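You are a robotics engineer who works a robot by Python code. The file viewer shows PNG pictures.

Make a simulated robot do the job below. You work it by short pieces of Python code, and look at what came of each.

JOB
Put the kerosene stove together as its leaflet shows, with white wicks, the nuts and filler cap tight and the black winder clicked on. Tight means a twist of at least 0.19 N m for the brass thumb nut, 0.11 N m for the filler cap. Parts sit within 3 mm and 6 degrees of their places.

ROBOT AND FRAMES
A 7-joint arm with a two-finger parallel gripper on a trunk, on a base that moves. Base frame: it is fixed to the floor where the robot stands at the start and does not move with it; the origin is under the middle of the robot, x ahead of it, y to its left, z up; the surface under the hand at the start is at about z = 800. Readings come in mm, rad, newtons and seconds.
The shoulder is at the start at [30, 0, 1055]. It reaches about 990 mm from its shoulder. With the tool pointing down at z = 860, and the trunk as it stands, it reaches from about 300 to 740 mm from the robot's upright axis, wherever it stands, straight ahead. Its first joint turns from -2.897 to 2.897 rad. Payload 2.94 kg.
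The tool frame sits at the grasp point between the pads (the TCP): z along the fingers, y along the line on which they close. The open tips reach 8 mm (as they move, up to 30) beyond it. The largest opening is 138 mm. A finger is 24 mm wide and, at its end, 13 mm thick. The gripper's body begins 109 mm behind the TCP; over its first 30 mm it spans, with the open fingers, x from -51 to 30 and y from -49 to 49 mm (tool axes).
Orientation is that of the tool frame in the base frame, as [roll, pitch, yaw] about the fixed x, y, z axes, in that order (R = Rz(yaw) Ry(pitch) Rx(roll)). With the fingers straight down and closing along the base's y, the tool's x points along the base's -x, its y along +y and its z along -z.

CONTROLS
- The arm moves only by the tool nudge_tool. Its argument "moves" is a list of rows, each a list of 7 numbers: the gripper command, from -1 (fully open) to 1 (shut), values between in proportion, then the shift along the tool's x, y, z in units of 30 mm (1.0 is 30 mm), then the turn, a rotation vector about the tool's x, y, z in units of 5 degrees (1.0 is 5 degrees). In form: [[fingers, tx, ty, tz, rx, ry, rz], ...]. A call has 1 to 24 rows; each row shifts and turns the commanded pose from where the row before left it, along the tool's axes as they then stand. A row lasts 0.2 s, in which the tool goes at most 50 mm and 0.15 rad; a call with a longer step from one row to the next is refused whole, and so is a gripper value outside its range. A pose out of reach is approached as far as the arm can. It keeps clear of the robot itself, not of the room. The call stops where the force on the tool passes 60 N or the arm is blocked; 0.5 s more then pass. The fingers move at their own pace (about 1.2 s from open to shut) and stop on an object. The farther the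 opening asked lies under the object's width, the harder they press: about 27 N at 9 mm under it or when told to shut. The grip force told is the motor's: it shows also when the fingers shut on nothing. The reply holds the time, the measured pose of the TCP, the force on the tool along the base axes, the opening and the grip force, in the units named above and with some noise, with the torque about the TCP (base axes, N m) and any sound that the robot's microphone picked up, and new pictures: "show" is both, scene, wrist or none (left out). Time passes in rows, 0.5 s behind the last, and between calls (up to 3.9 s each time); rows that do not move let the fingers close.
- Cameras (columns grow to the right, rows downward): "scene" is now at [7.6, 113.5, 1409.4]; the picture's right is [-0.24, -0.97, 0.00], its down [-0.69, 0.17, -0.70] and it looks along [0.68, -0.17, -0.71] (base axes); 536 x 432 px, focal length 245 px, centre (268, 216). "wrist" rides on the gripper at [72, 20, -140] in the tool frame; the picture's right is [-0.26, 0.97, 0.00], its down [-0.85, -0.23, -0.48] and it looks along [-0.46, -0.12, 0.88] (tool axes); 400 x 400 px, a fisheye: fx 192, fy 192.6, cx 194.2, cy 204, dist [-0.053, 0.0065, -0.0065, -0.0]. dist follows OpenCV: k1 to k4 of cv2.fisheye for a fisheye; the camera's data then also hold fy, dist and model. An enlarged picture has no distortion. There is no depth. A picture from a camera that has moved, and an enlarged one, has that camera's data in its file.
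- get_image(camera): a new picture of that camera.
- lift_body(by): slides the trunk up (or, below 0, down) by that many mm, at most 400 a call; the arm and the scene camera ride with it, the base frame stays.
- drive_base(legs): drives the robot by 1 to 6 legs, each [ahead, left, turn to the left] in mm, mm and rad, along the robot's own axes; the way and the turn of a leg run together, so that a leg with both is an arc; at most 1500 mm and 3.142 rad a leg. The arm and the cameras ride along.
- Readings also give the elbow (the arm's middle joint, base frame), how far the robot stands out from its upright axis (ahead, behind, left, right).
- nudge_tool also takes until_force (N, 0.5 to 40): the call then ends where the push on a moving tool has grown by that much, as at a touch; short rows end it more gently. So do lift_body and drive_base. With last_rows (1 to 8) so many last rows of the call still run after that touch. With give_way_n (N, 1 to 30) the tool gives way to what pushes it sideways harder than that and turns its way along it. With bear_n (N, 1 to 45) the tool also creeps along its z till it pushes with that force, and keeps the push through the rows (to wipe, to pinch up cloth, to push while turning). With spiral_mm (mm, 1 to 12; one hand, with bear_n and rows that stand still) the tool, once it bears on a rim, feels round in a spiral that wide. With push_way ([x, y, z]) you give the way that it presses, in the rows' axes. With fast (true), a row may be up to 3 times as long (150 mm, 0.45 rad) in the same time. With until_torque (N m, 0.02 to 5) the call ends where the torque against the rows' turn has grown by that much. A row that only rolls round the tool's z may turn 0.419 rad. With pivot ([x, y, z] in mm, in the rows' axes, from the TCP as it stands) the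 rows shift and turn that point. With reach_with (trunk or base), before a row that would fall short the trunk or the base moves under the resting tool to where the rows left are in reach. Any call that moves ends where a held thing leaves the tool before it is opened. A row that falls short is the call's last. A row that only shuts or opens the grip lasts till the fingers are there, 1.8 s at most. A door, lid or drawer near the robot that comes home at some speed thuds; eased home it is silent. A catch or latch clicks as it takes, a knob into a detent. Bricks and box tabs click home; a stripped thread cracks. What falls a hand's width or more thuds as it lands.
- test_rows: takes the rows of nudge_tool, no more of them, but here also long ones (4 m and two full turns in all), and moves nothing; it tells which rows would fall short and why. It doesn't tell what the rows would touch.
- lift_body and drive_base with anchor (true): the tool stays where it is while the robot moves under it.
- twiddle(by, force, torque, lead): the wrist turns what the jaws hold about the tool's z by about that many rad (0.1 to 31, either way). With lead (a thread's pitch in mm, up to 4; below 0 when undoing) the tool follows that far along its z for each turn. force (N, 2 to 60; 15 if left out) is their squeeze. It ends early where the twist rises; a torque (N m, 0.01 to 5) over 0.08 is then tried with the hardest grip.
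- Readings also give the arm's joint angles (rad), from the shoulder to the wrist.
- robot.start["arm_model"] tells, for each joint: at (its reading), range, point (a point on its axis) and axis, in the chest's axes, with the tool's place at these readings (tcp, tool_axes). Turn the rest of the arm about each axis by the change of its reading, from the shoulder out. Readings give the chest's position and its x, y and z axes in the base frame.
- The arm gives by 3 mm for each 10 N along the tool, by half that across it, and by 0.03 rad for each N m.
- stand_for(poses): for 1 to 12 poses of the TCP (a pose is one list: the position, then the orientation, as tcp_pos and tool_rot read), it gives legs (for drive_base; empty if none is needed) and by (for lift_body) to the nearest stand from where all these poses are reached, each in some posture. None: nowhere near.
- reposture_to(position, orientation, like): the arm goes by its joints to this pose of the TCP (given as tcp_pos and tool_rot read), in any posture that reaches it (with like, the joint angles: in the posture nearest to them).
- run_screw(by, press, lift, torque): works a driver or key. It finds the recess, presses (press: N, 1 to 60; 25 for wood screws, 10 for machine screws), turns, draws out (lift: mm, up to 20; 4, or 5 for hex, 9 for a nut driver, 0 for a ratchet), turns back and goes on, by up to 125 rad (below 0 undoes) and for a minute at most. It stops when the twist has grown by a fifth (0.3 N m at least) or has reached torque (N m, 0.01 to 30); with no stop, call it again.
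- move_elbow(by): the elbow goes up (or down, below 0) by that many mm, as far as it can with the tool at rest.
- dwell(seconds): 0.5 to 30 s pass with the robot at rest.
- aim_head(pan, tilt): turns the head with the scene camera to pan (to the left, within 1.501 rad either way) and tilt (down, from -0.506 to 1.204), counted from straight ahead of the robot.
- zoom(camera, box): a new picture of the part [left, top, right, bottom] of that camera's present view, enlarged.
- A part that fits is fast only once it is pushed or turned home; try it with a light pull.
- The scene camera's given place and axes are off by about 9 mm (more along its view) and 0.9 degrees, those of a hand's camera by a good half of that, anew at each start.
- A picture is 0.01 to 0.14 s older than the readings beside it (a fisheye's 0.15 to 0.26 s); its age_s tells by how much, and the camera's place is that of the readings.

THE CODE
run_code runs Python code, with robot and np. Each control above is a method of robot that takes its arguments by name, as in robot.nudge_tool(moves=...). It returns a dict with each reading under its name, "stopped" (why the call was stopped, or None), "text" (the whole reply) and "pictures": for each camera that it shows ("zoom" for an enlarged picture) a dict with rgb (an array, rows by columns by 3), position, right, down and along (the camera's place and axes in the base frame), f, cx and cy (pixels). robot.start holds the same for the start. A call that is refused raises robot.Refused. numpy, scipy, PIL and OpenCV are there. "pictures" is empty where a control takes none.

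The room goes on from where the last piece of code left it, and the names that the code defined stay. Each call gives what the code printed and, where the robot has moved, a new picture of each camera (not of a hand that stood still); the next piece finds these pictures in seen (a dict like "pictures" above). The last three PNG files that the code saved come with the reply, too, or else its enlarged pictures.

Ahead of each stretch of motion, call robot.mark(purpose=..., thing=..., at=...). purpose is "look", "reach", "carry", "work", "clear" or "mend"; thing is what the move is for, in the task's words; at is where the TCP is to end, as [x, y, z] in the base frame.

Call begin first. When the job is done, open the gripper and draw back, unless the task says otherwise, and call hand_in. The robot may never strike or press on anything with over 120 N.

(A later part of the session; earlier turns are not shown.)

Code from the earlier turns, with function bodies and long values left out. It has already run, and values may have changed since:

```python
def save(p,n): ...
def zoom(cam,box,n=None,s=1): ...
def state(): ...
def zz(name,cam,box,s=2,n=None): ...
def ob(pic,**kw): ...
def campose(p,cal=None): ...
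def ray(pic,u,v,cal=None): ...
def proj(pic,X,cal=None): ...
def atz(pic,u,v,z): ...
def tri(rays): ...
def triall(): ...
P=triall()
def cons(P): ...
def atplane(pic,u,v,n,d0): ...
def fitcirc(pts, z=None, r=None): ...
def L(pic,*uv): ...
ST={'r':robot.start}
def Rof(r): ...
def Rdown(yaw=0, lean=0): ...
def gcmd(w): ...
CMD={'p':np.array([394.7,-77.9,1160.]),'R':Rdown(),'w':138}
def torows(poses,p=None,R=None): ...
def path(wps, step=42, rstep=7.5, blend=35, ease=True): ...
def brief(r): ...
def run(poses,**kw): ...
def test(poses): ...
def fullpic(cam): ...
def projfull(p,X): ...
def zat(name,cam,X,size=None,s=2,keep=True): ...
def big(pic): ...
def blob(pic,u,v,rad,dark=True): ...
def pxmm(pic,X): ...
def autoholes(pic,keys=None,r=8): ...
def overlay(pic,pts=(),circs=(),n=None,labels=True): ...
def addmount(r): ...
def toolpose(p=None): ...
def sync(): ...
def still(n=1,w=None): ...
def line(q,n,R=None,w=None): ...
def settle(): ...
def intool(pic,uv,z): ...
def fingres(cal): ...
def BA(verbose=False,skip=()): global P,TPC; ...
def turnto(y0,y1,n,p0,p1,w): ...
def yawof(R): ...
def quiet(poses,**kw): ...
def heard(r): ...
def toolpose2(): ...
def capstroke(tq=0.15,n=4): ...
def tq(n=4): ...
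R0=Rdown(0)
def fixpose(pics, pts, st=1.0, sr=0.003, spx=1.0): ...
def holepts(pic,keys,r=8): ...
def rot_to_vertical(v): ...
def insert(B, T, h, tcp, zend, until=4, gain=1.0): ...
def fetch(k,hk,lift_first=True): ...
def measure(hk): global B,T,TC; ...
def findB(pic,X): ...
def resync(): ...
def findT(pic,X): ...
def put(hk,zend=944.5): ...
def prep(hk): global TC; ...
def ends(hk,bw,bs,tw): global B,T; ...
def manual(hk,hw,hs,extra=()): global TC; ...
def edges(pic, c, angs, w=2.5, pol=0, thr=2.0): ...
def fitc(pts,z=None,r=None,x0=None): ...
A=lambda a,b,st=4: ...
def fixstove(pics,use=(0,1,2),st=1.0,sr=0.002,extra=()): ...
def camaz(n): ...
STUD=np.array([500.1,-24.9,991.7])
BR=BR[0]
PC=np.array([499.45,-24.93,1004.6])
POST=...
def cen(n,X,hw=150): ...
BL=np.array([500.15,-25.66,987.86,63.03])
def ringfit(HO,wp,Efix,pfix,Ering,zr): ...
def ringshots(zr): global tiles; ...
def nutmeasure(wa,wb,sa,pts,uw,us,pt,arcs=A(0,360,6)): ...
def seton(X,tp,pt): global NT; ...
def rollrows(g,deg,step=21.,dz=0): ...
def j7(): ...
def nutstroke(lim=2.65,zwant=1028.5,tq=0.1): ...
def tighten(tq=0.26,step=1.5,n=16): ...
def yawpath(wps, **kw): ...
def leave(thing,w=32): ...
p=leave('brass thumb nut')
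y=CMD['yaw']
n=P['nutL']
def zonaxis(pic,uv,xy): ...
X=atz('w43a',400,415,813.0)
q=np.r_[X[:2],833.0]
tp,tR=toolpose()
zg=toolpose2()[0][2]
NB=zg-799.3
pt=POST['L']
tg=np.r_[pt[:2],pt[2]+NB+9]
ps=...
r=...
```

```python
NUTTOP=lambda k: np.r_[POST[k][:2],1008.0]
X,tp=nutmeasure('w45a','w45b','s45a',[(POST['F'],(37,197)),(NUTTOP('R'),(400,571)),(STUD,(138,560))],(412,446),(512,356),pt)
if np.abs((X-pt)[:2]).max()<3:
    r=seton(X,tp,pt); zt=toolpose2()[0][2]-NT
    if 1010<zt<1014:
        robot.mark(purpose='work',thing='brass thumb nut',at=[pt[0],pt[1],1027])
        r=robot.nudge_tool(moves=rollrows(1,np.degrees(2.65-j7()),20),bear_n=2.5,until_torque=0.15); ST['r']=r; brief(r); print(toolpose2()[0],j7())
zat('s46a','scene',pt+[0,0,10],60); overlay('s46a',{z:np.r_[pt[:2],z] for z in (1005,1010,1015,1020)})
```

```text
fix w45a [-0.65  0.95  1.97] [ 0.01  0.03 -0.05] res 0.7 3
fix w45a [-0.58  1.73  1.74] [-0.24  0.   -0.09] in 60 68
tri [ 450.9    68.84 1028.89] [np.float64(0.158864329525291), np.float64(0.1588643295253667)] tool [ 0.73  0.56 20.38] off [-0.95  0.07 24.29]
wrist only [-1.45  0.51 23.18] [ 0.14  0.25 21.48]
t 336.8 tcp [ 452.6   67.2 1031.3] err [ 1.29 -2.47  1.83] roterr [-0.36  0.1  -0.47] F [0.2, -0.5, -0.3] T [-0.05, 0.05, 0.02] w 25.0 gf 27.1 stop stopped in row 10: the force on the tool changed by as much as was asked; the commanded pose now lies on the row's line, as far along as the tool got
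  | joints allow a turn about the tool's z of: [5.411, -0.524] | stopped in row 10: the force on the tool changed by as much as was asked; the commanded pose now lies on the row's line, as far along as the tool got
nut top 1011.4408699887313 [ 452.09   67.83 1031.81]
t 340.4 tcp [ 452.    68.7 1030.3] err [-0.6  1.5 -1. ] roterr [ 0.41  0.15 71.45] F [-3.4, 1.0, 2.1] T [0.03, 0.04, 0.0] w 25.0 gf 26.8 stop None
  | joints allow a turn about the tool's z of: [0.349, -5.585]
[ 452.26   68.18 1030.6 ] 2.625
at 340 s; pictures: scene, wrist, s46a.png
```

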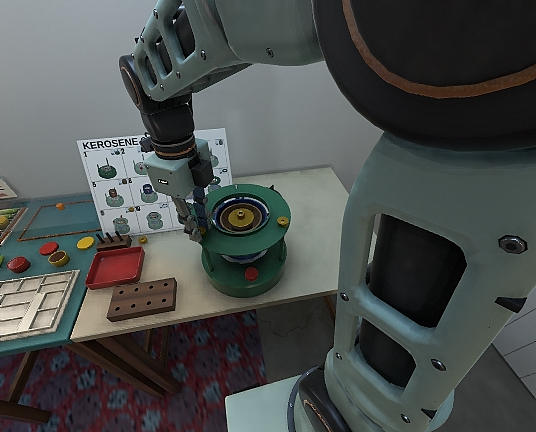

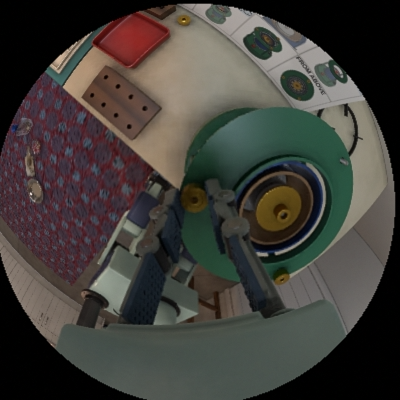

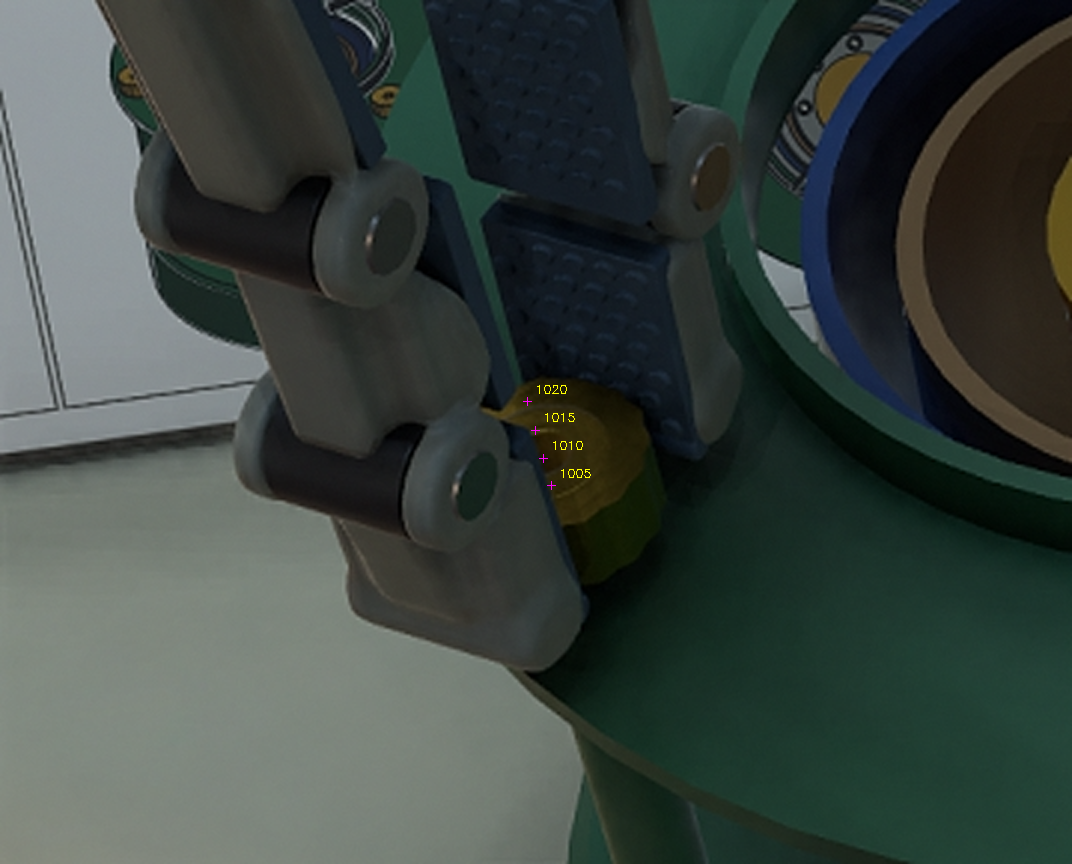

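```python
for i in range(5):
    r=nutstroke(zwant=1029.5-0.7*i)
    if r['stopped'] or r['torque'][2]>0.1: break
zat('s46a','scene',pt+[0,0,10],60); overlay('s46a',{z:np.r_[pt[:2],z] for z in (1005,1010,1015,1020)})
zat('w46a','wrist',pt,67)
```

```text
[ 451.52   68.41 1029.83] ([0.1, -0.2, 0.0], 9.5, None, []) -> [ 452.07   68.14 1029.18] F [0.1, 0.7, 0.1] T [0.03, 0.04, 0.04] j7 2.639 w 24.8 None []
[ 452.42   68.18 1027.57] ([-0.1, -0.2, 0.2], 7.5, None, []) -> [ 452.44   68.2  1025.35] F [-2.4, 0.5, 0.1] T [0.01, 0.06, 0.06] j7 2.644 w 24.8 None []
Traceback (most recent call last):
  File "code102", line 3, in <module>
    r=nutstroke(zwant=1029.5-0.7*i)
  File "code95", line 7, in nutstroke
    r=robot.nudge_tool(moves=[[go,0,0,0,0,0,0],[go,*map(float,sh),0,0,-2.0]]+rollrows(go,-back+10,23)+[[go,0,0,0,0,0,0],[gs,0,0,0,0,0,0]]); ST['r']=r
Refused: row 2 steps farther than a row can; nothing moved
at 358 s; pictures: scene, wrist
```

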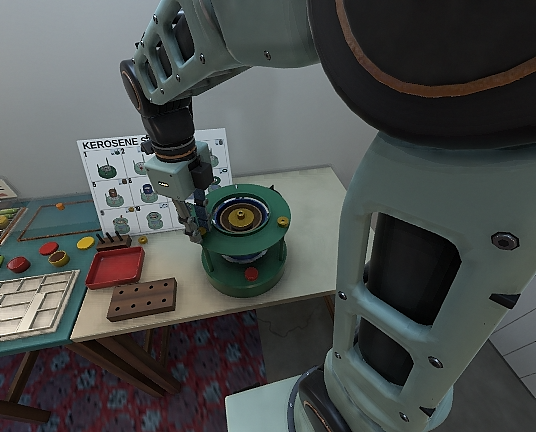

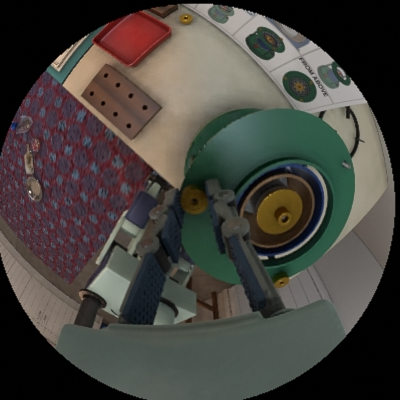

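```python
def nutstroke(lim=2.65,zwant=1028.5,tq=0.1):
    back=np.degrees(j7()+lim); go=gcmd(31.5); gs=gcmd(20.7)
    F=np.array(ST['r']['ft_force']); tp,tR=toolpose2()
    up=np.clip(zwant-tp[2],-1,2.0)+0.3*max(F[2],0)
    sh=tR.T@np.r_[np.clip(F[:2]*0.1,-.5,.5)*(np.abs(F[:2])>1.5),up]/30
    r=robot.nudge_tool(moves=[[go,0,0,0,0,0,0],[go,*map(float,sh),0,0,-1.6]]+rollrows(go,-back+8,23)+[[go,0,0,0,0,0,0],[gs,0,0,0,0,0,0]]); ST['r']=r
    t0=toolpose2()[0]; s0=(r['ft_force'],r['grasp_force'],r['stopped'],heard(r))
    fw=np.degrees(lim-j7())
    r=robot.nudge_tool(moves=rollrows(gs,fw,20,dz=0.85),until_torque=tq); ST['r']=r
    t1=toolpose2()[0]
    print(t0,s0,'->',t1,'F',r['ft_force'],'T',r['torque'],'j7',j7(),'w',r['grip_width'],r['stopped'],heard(r))
    return r
for i in range(3):
    r=nutstroke(zwant=1028-0.5*i)
    if r['stopped'] or r['torque'][2]>0.1: break
zat('s46a','scene',pt+[0,0,10],60); overlay('s46a',{z:np.r_[pt[:2],z] for z in (1005,1010,1015,1020)})
zat('w46a','wrist',pt,67)
```

```text
[ 452.26   68.78 1027.25] ([0.3, 1.3, -0.1], 11.5, None, []) -> [ 451.99   68.   1027.9 ] F [0.3, 0.0, 2.2] T [-0.01, 0.01, 0.03] j7 2.642 w 24.8 None []
[ 452.72   68.31 1028.08] ([0.5, 0.1, -0.4], 11.0, None, []) -> [ 452.21   68.22 1026.4 ] F [-0.3, -0.8, 0.0] T [0.0, 0.03, -0.05] j7 2.105 w 24.8 stopped in row 17: the torque grew by the amount asked; the commanded pose is now the measured one []
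at 374 s; pictures: scene, wrist, s46a.png, w46a.png
```

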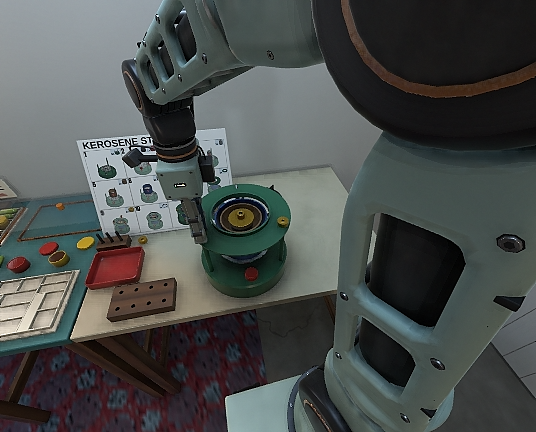

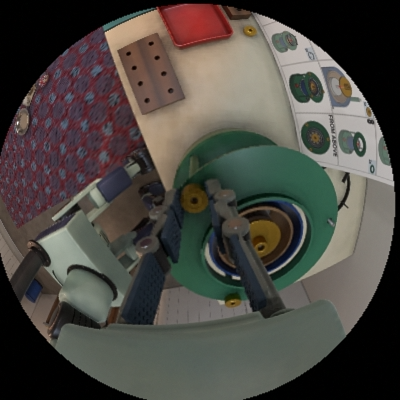

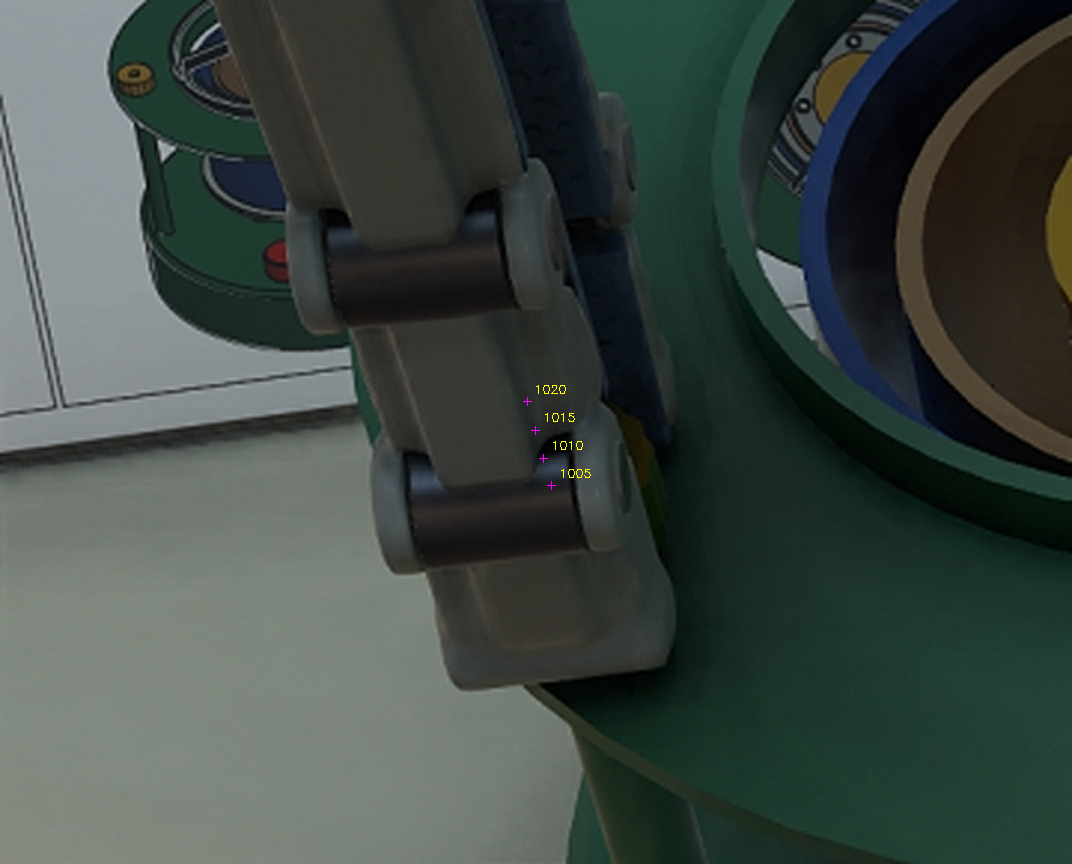

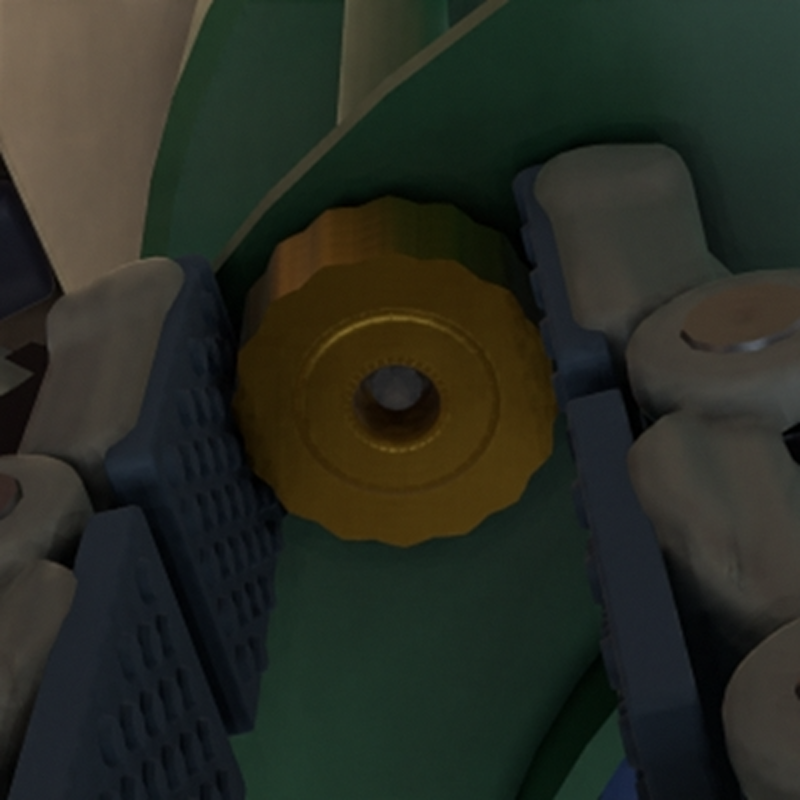

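```python
r=tighten(tq=0.30,step=1.2,n=20)
zat('w46b','wrist',pt,67)
```

```text
T0 [0.02, -0.01, -0.01] gf 26.1 2.107
turned 15.183381570966798 T [0.0, 0.03, -0.07] F [-0.8, 0.3, -0.3] stopped in row 14: the torque grew by the amount asked; the commanded pose is now the measured one []
at 381 s; pictures: scene, wrist, w46b.png
```

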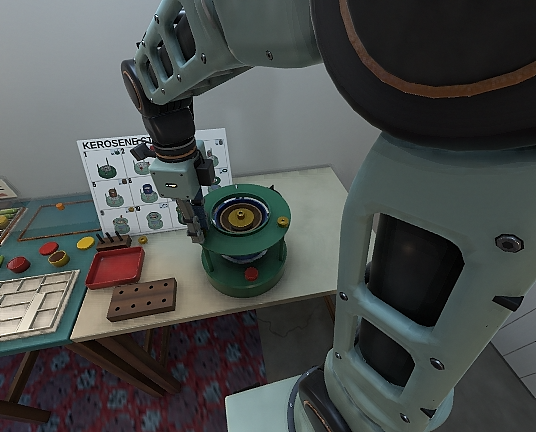

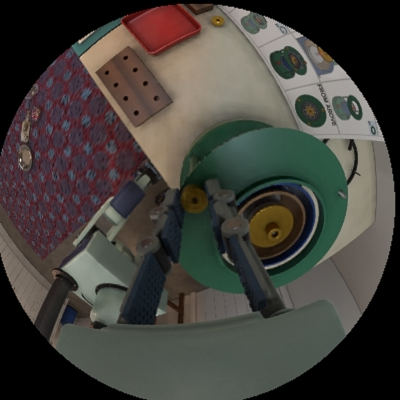

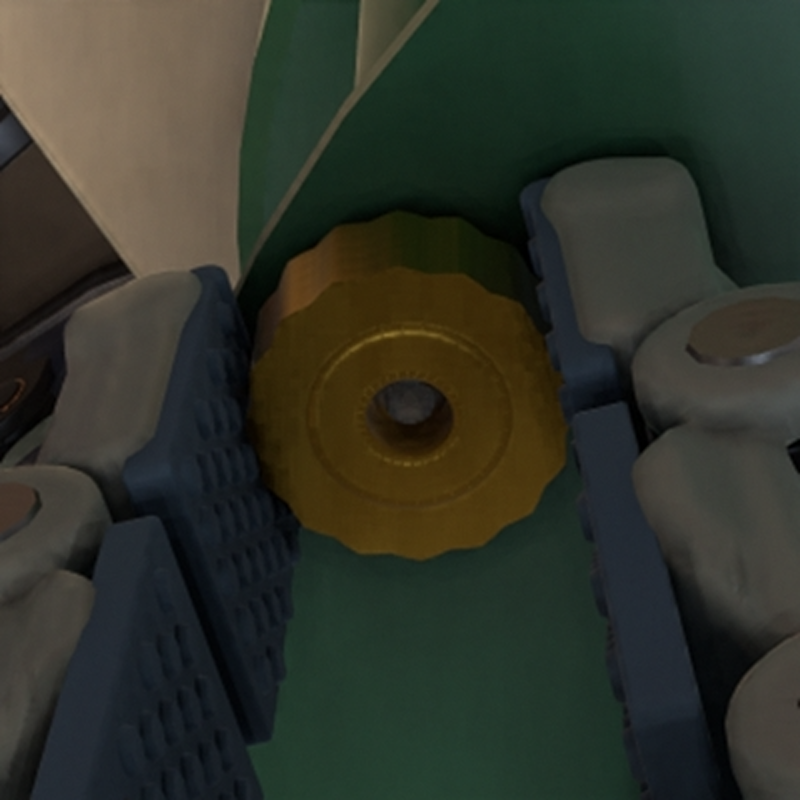

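```python
p=leave('brass thumb nut'); print(p,CMD['yaw'])
g=np.r_[P['nutF'][:2],866]
robot.mark(purpose='reach',thing='brass thumb nut',at=[*P['nutF'][:2],833])
ps=yawpath([([p[0],p[1],1062],CMD['yaw'],32),([530,215,1062],-50,35),([g[0]-12,g[1],960],-5,36),(g,0,36)],rstep=8.3)
print(len(ps)); print(test(ps[:24]))
```

```text
t 381.7 tcp [ 452.1   69.1 1025.4] err [ 0.19  0.81 -0.06] roterr [ 0.03  0.04 -0.08] F [0.0, 0.3, -0.3] T [0.01, 0.02, -0.02] w 32.1 gf 0.0 stop None
  | mean force: [0.06, 0.04, 0.46] | joints allow a turn about the tool's z of: [0.524, -5.411]
[ 451.91   68.29 1025.46] -109.38497263301124
17
17 rows every row is in reach
None
at 382 s; pictures: scene, wrist
```

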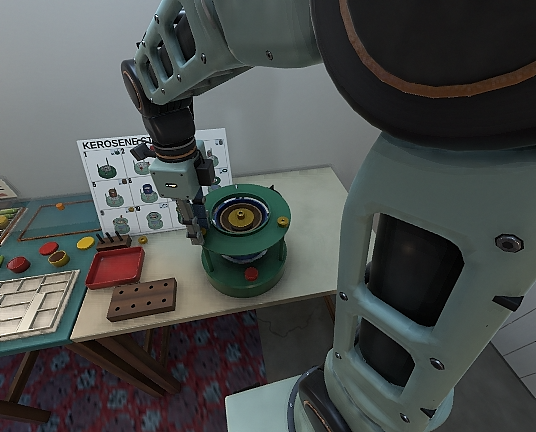

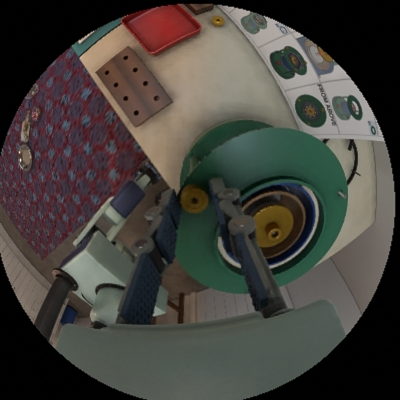

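```python
r=run(ps); settle()
zat('w30a','wrist',P['nutF'],67); overlay('w30a',{'n':P['nutF']},[[*P['nutF'],12]])
```

```text
t 385.6 tcp [648.7 274.7 865.9] err [-0.3   0.14 -0.1 ] roterr [ 0.09  0.06 -0.09] F [0.0, 0.0, 0.1] T [0.05, 0.0, 0.02] w 35.4 gf 0.1 stop None
  | joints allow a turn about the tool's z of: [2.443, -4.014]
at [648.37 274.14 866.02] rot [-0.03 -0.04 -0.08] F [-0.1, -0.2, -1.1] T [-0.04, 0.0, 0.0] w 35.4
at 386 s; pictures: scene, wrist, w30a.png
```

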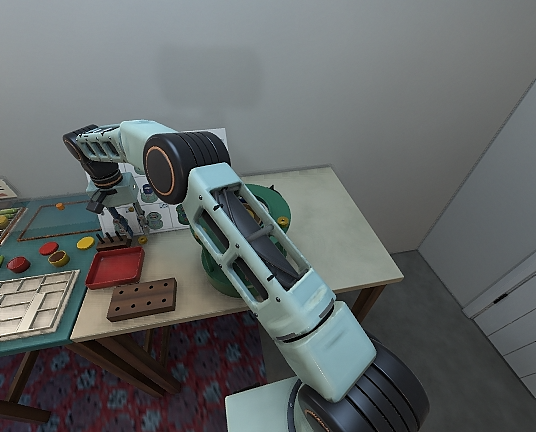

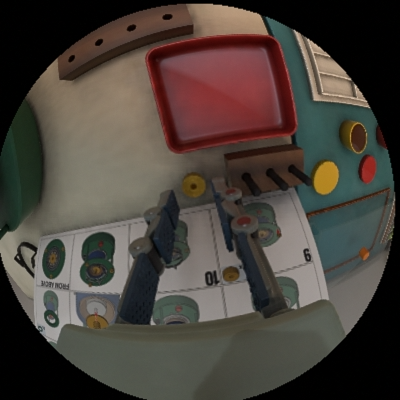

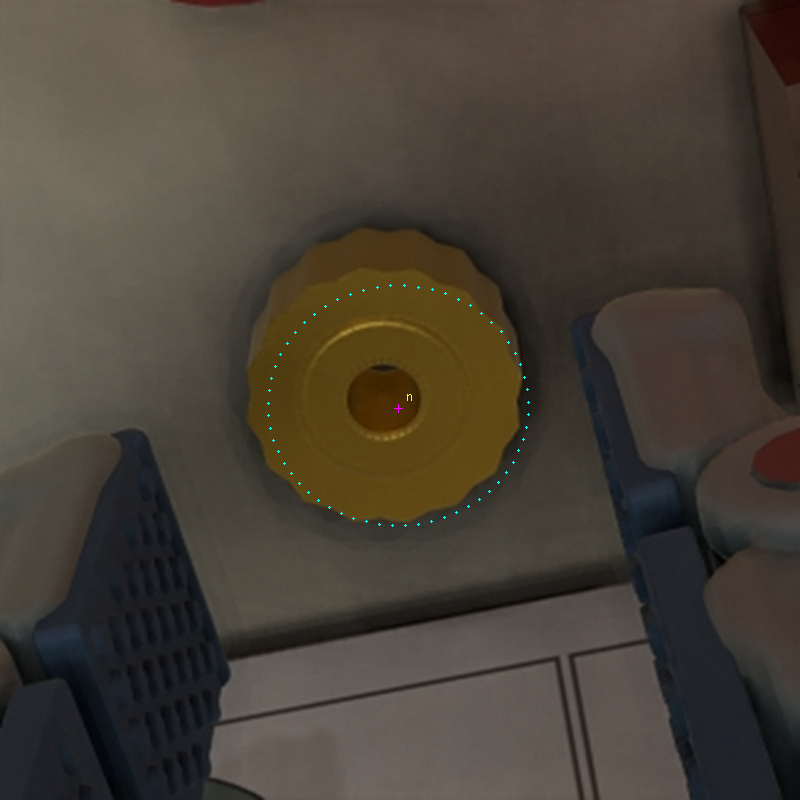

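```python
X=atz('w30a',384.5,401,813); print(X, X-P['nutF'])
g=np.r_[(X[:2]*2+P['nutF'][:2])/3,833]
sync(); CMD['yaw']=0
r=run(path([(g,Rdown(0),36)],step=18),until_force=8)
if not r['stopped']:
    r=run(still(1,0)); NB=toolpose2()[0][2]-799.3; print(NB,toolpose2()[0])
```

```text
[647.95 273.56 813.  ] [-1.05 -1.    0.02]
t 387.8 tcp [648.5 274.9 834.7] err [0.2  1.01 1.7 ] roterr [ 0.09  0.06 -0.09] F [0.6, -0.1, -0.8] T [0.03, -0.02, -0.01] w 35.4 gf 0.1 stop None
  | joints allow a turn about the tool's z of: [2.443, -4.014]
t 388.3 tcp [648.5 274.8 834.7] err [0.2  0.91 1.7 ] roterr [ 0.09  0.06 -0.09] F [1.3, 0.5, -0.3] T [-0.02, -0.02, -0.02] w 25.2 gf 27.0 stop None
  | mean force: [0.31, -0.05, -0.06] | joints allow a turn about the tool's z of: [2.443, -4.014]
34.75376585588276 [649.08 274.2  834.05]
at 388 s; pictures: scene, wrist
```

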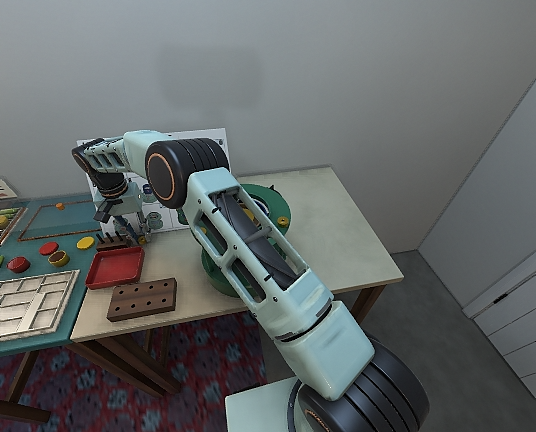

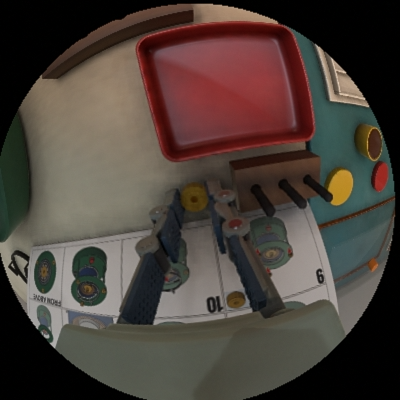

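```python
pt=POST['F']; h=np.r_[pt[:2],pt[2]+NB+9]
robot.mark(purpose='carry',thing='brass thumb nut',at=list(pt+[0,0,NB-6]))
p=CMD['p'].copy()
ps=yawpath([([p[0]-5,p[1]-3,900],2,0),([615,190,1065],55,0),([h[0],h[1]+12,1072],135,0),(h,146,0)],rstep=8.3)
print(len(ps)); test(ps[:24])
r=run(ps); settle(); print(j7())
tp,tR=toolpose(); N=tp-[0,0,NB-13.3]
zat('w31a','wrist',N,67); zat('w31b','wrist',PC,130); zat('s31a','scene',N,60)
overlay('w31a',{'n':N,'p':pt}); overlay('w31b',{'R':NUTTOP('R'),'L':NUTTOP('L'),'S':STUD},[BR]); overlay('s31a',{'n':N,'p':pt})
```

```text
21
21 rows every row is in reach
t 393.0 tcp [ 606.2  -29.2 1048.3] err [ 1.8   1.36 -0.05] roterr [ 0.02 -0.01 -0.21] F [-0.6, -0.5, -0.1] T [0.01, 0.01, 0.0] w 25.2 gf 27.3 stop None
  | joints allow a turn about the tool's z of: [5.411, -1.396]
at [ 605.89  -28.94 1049.25] rot [-0.04 -0.08 -0.32] F [0.9, 0.7, -0.6] T [-0.02, 0.0, 0.0] w 25.2
-2.061
at 393 s; pictures: scene, wrist, w31a.png, w31b.png, s31a.png
```

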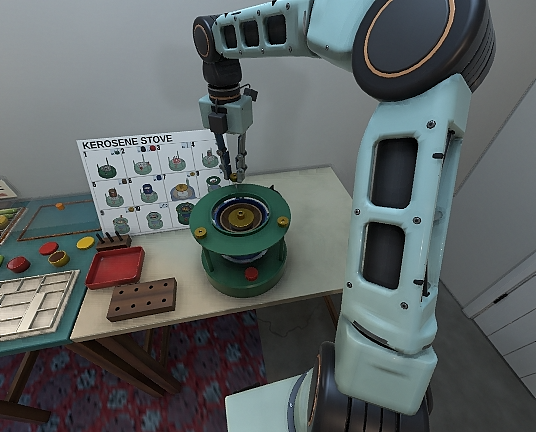

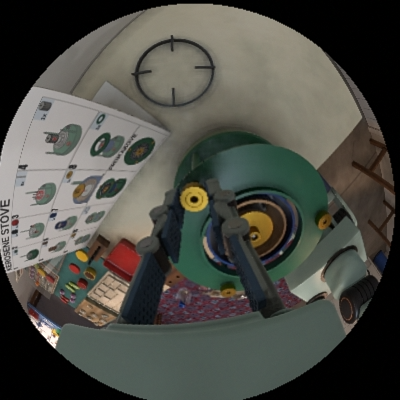

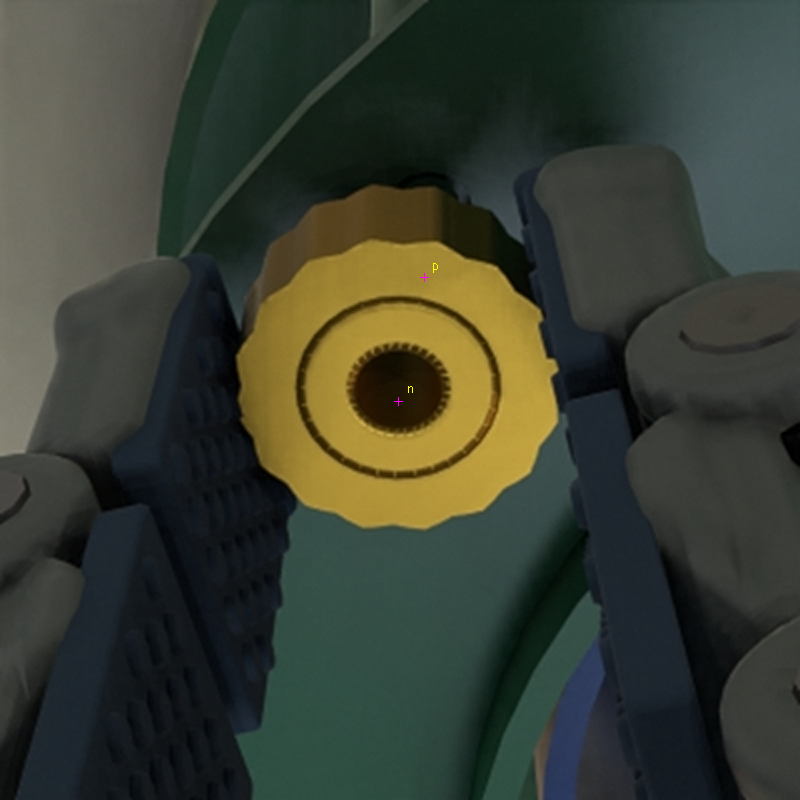

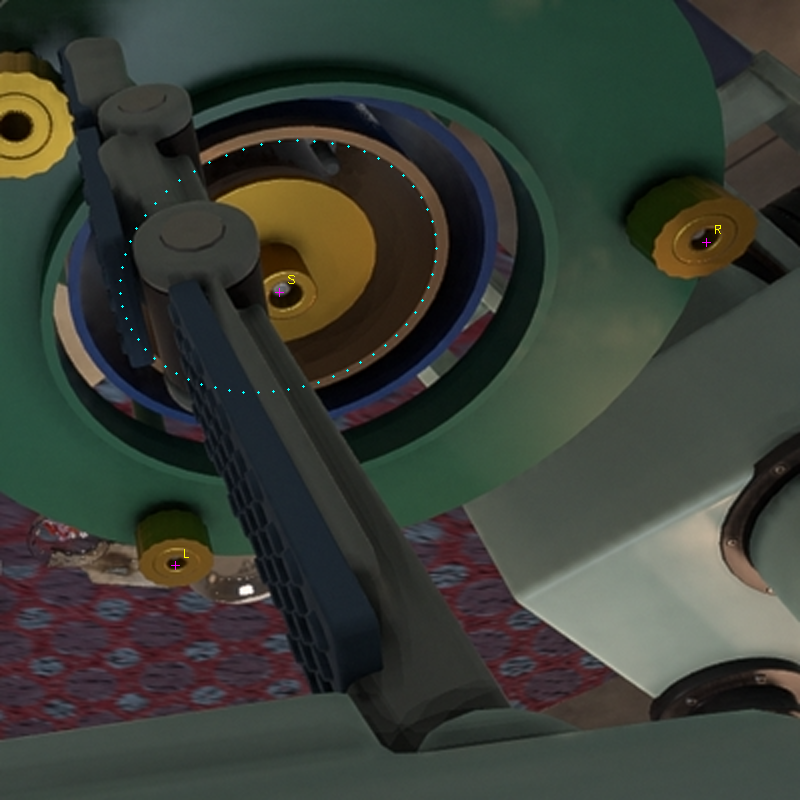

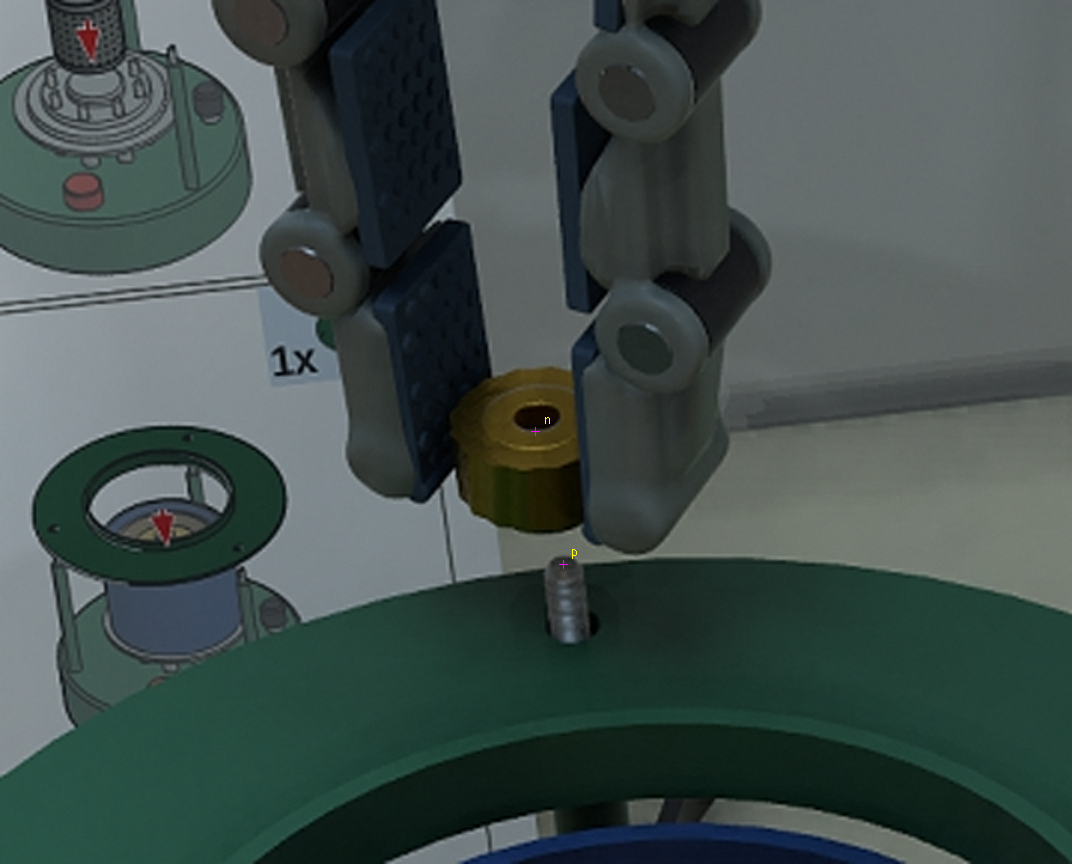

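```python
zz('w31t','wrist',[122,22,226,126]); zz('w31l','wrist',[90,105,175,205])
X,tp=nutmeasure('w31a','w31b','s31a',[(NUTTOP('R'),(706,237)),(NUTTOP('L'),(176,562.5)),(STUD,(282,290))],(398.5,388),(536,417),pt)
overlay('w31b',{'R':NUTTOP('R'),'L':NUTTOP('L'),'S':STUD},[BR])
```

```text
fix w31a [0.29 0.66 0.5 ] [-0.03  0.07 -0.06] res 1.2 3
fix w31a [ 1.06  0.27 -0.55] [-0.01  0.38 -0.11] in 43 55
tri [ 607.27  -29.69 1029.07] [np.float64(0.35470332079928724), np.float64(0.3547033207992249)] tool [ 1.63  0.18 19.94] off [ 2.87  0.87 24.47]
wrist only [ 2.31  1.09 22.96] [ 1.05  0.31 21.45]
at 393 s; pictures: w31t.png, w31l.png, w31b.png
```

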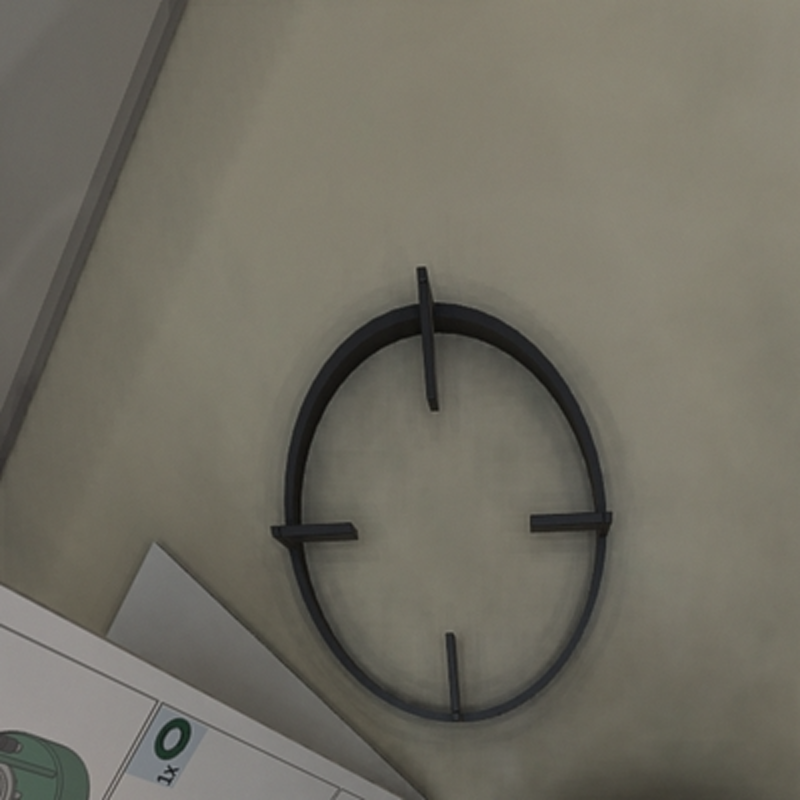

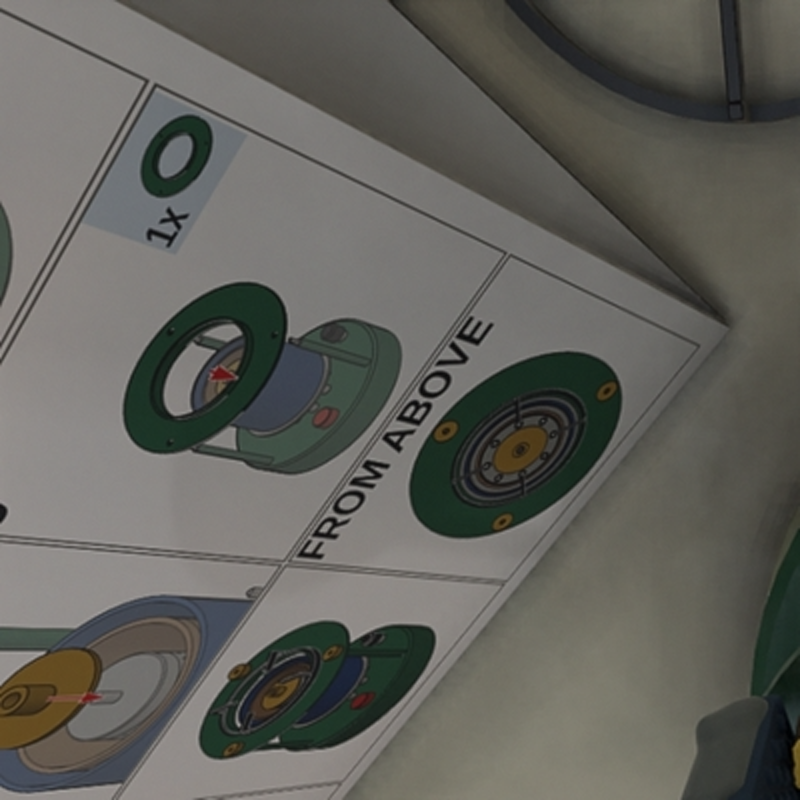

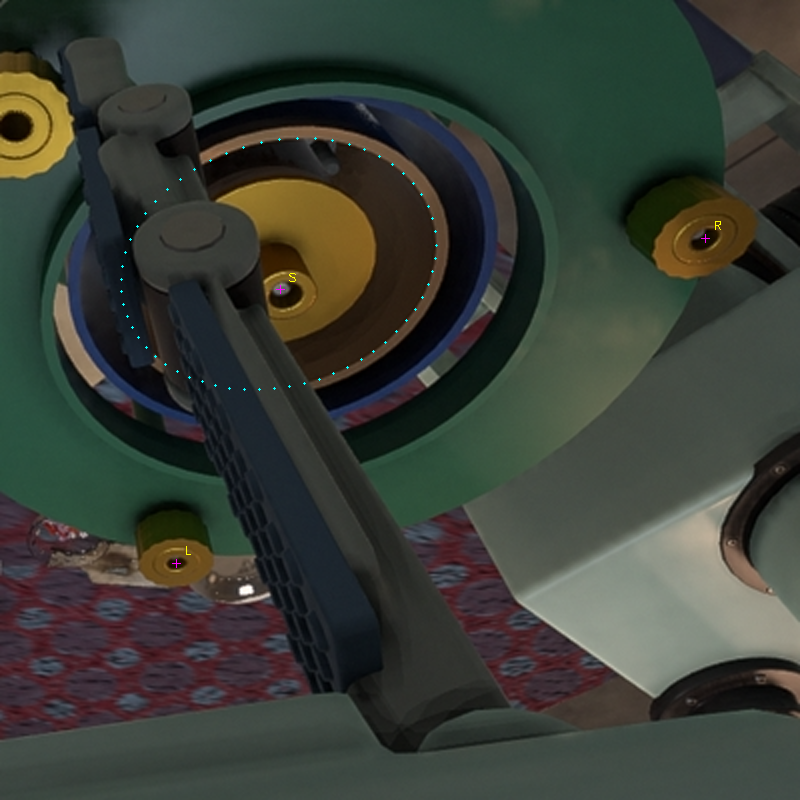

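```python
X=pt+[2.6,1.0,23.8]
CMD['R']=Rdown(146)
r=seton(X,tp,pt)
tp,tR=toolpose(); N=tp-[0,0,NT]
zat('w32a','wrist',N,67); zat('s32a','scene',N,60); overlay('w32a',{'n':np.r_[pt[:2],N[2]]}); overlay('s32a',{'n':np.r_[pt[:2],N[2]]})
```

```text
t 396.0 tcp [ 603.   -30.9 1032.7] err [-0.53 -1.3   2.99] roterr [-0.02 -0.19 -0.26] F [0.3, 0.5, -0.2] T [0.05, -0.05, -0.02] w 25.2 gf 26.8 stop stopped in row 10: the force on the tool changed by as much as was asked; the commanded pose now lies on the row's line, as far along as the tool got
  | joints allow a turn about the tool's z of: [5.411, -1.396] | stopped in row 10: the force on the tool changed by as much as was asked; the commanded pose now lies on the row's line, as far along as the tool got
nut top 1011.5924915657597 [ 602.89  -31.4  1032.2 ]
at 396 s; pictures: scene, wrist, w32a.png, s32a.png
```

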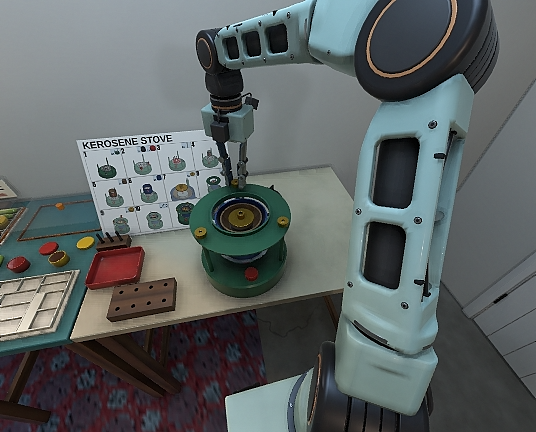

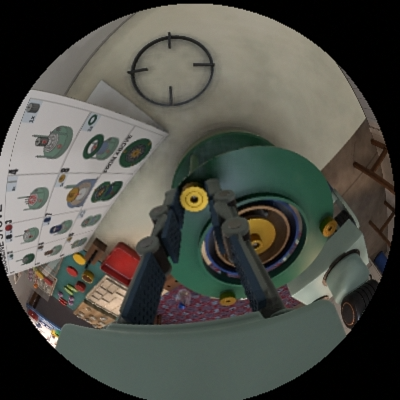

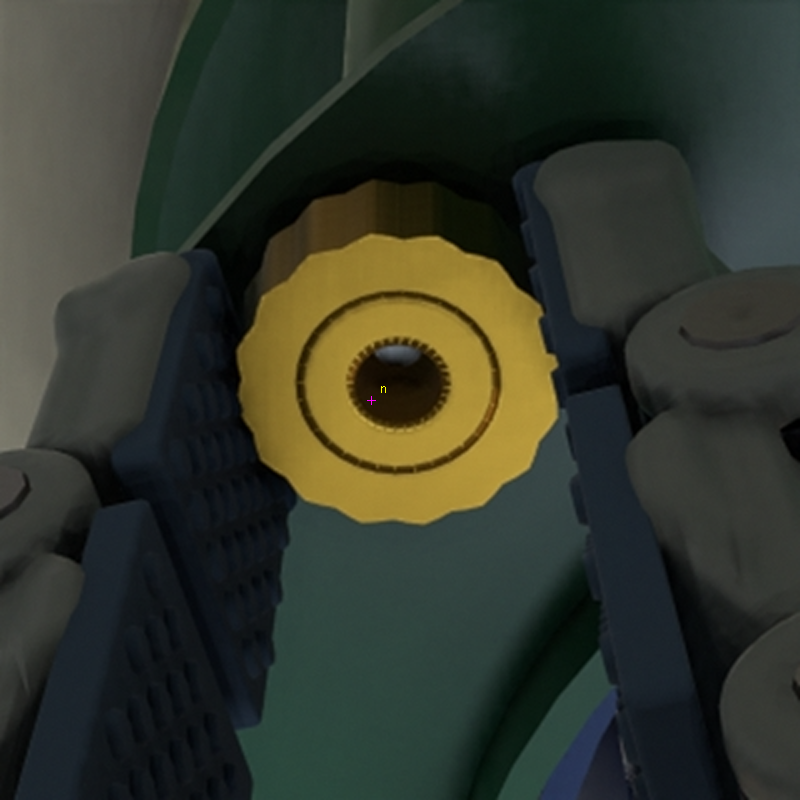

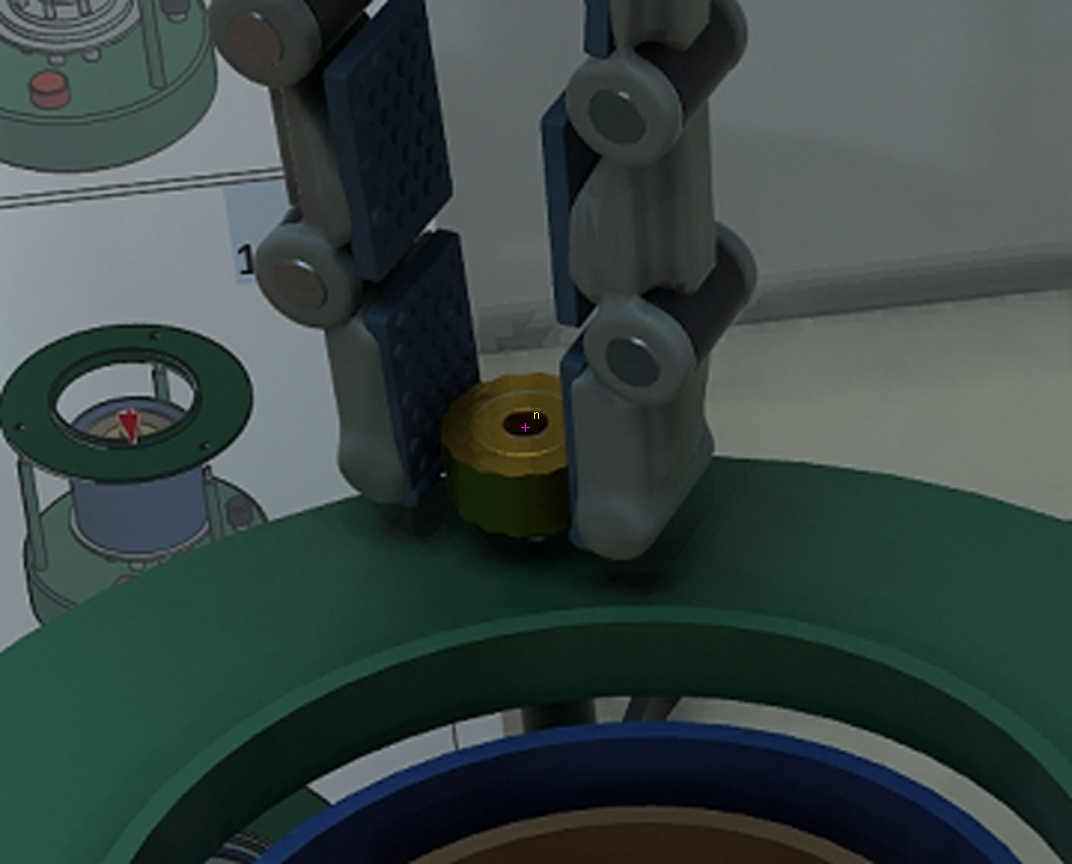

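```python
robot.mark(purpose='work',thing='brass thumb nut',at=list(pt+[0,0,23]))
r=robot.nudge_tool(moves=rollrows(1,np.degrees(2.65-j7()),20),bear_n=2.5,until_torque=0.15); ST['r']=r
print(toolpose2()[0],r['ft_force'],r['torque'],j7(),r['grip_width'],r['stopped'],heard(r))
tp,tR=toolpose(); N=tp-[0,0,NT]
zat('w33a','wrist',N,67); zat('s33a','scene',N,60)
```

```text
[ 604.01  -32.71 1031.21] [2.4, -0.1, 2.7] [0.01, -0.08, 0.01] 2.304 25.2 None []
at 399 s; pictures: scene, wrist, w33a.png, s33a.png
```

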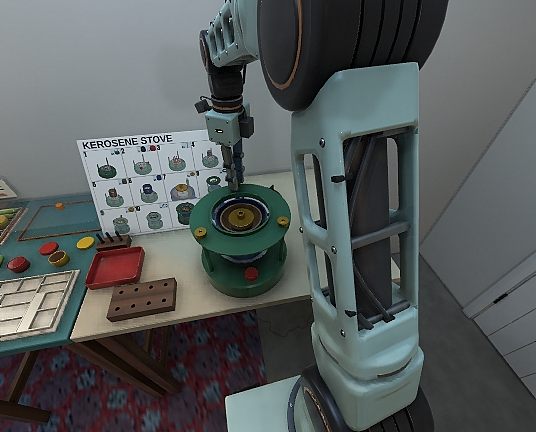

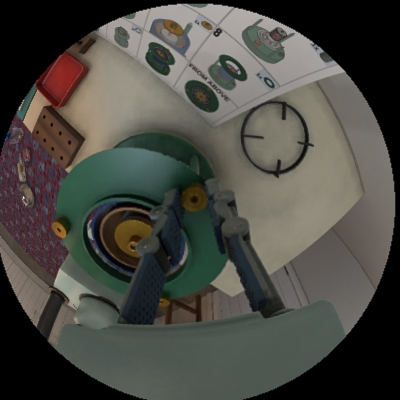

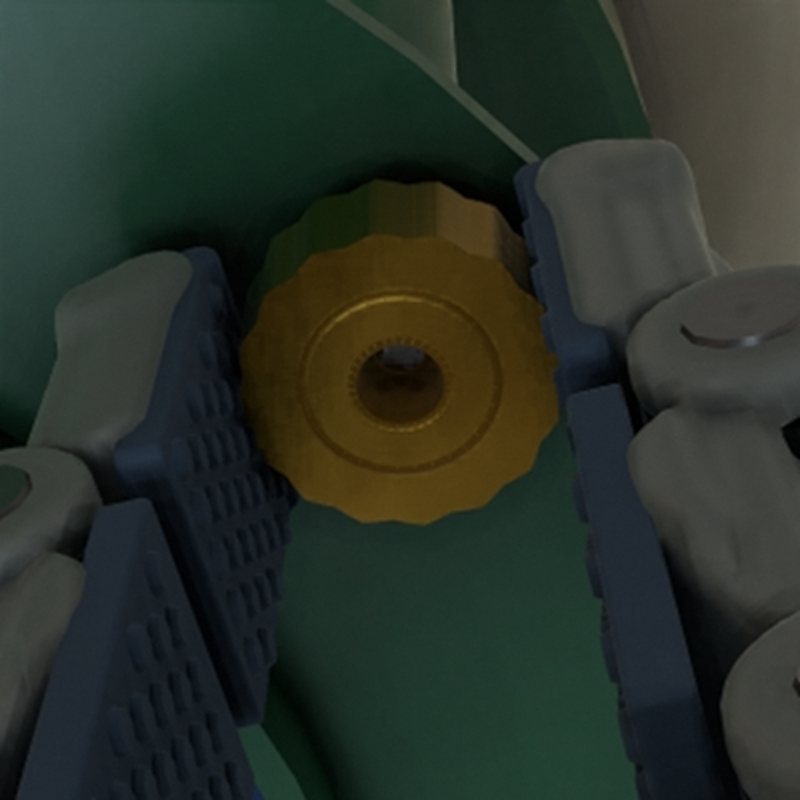

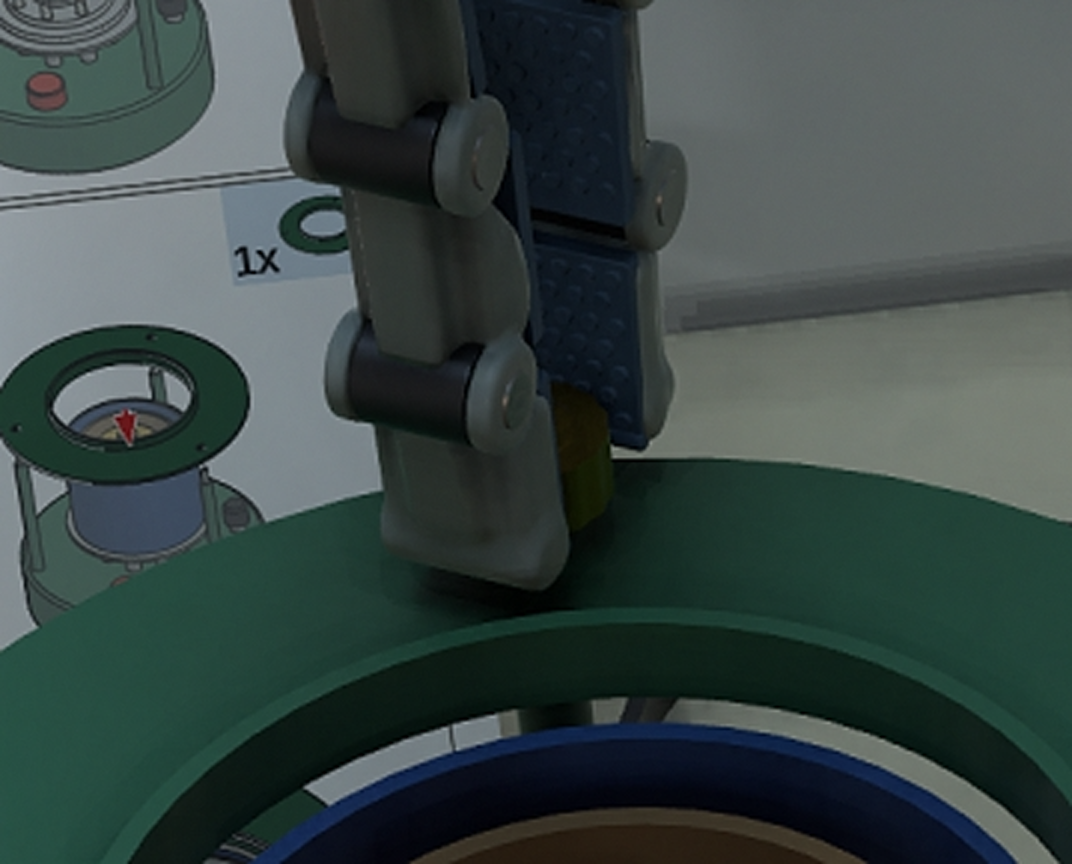

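```python
for zw in (1029.5,1028.8):
    r=nutstroke(zwant=zw)
    if r['stopped']: break
tp,tR=toolpose(); N=tp-[0,0,NT]
zat('w34a','wrist',N,67); zat('s34a','scene',N,60)
```

```text
[ 603.21  -30.73 1029.92] ([0.5, 2.9, -0.1], 11.9, None, []) -> [ 603.9   -32.06 1028.01] F [2.1, 0.3, 1.2] T [0.0, -0.06, 0.03] j7 2.313 w 24.8 None []
[ 604.2   -31.83 1028.63] ([-0.7, -0.3, -0.5], 12.1, None, []) -> [ 604.77  -29.99 1028.15] F [2.1, 0.8, 0.4] T [0.04, -0.06, 0.01] j7 2.321 w 24.6 None []
at 415 s; pictures: scene, wrist, w34a.png, s34a.png
```

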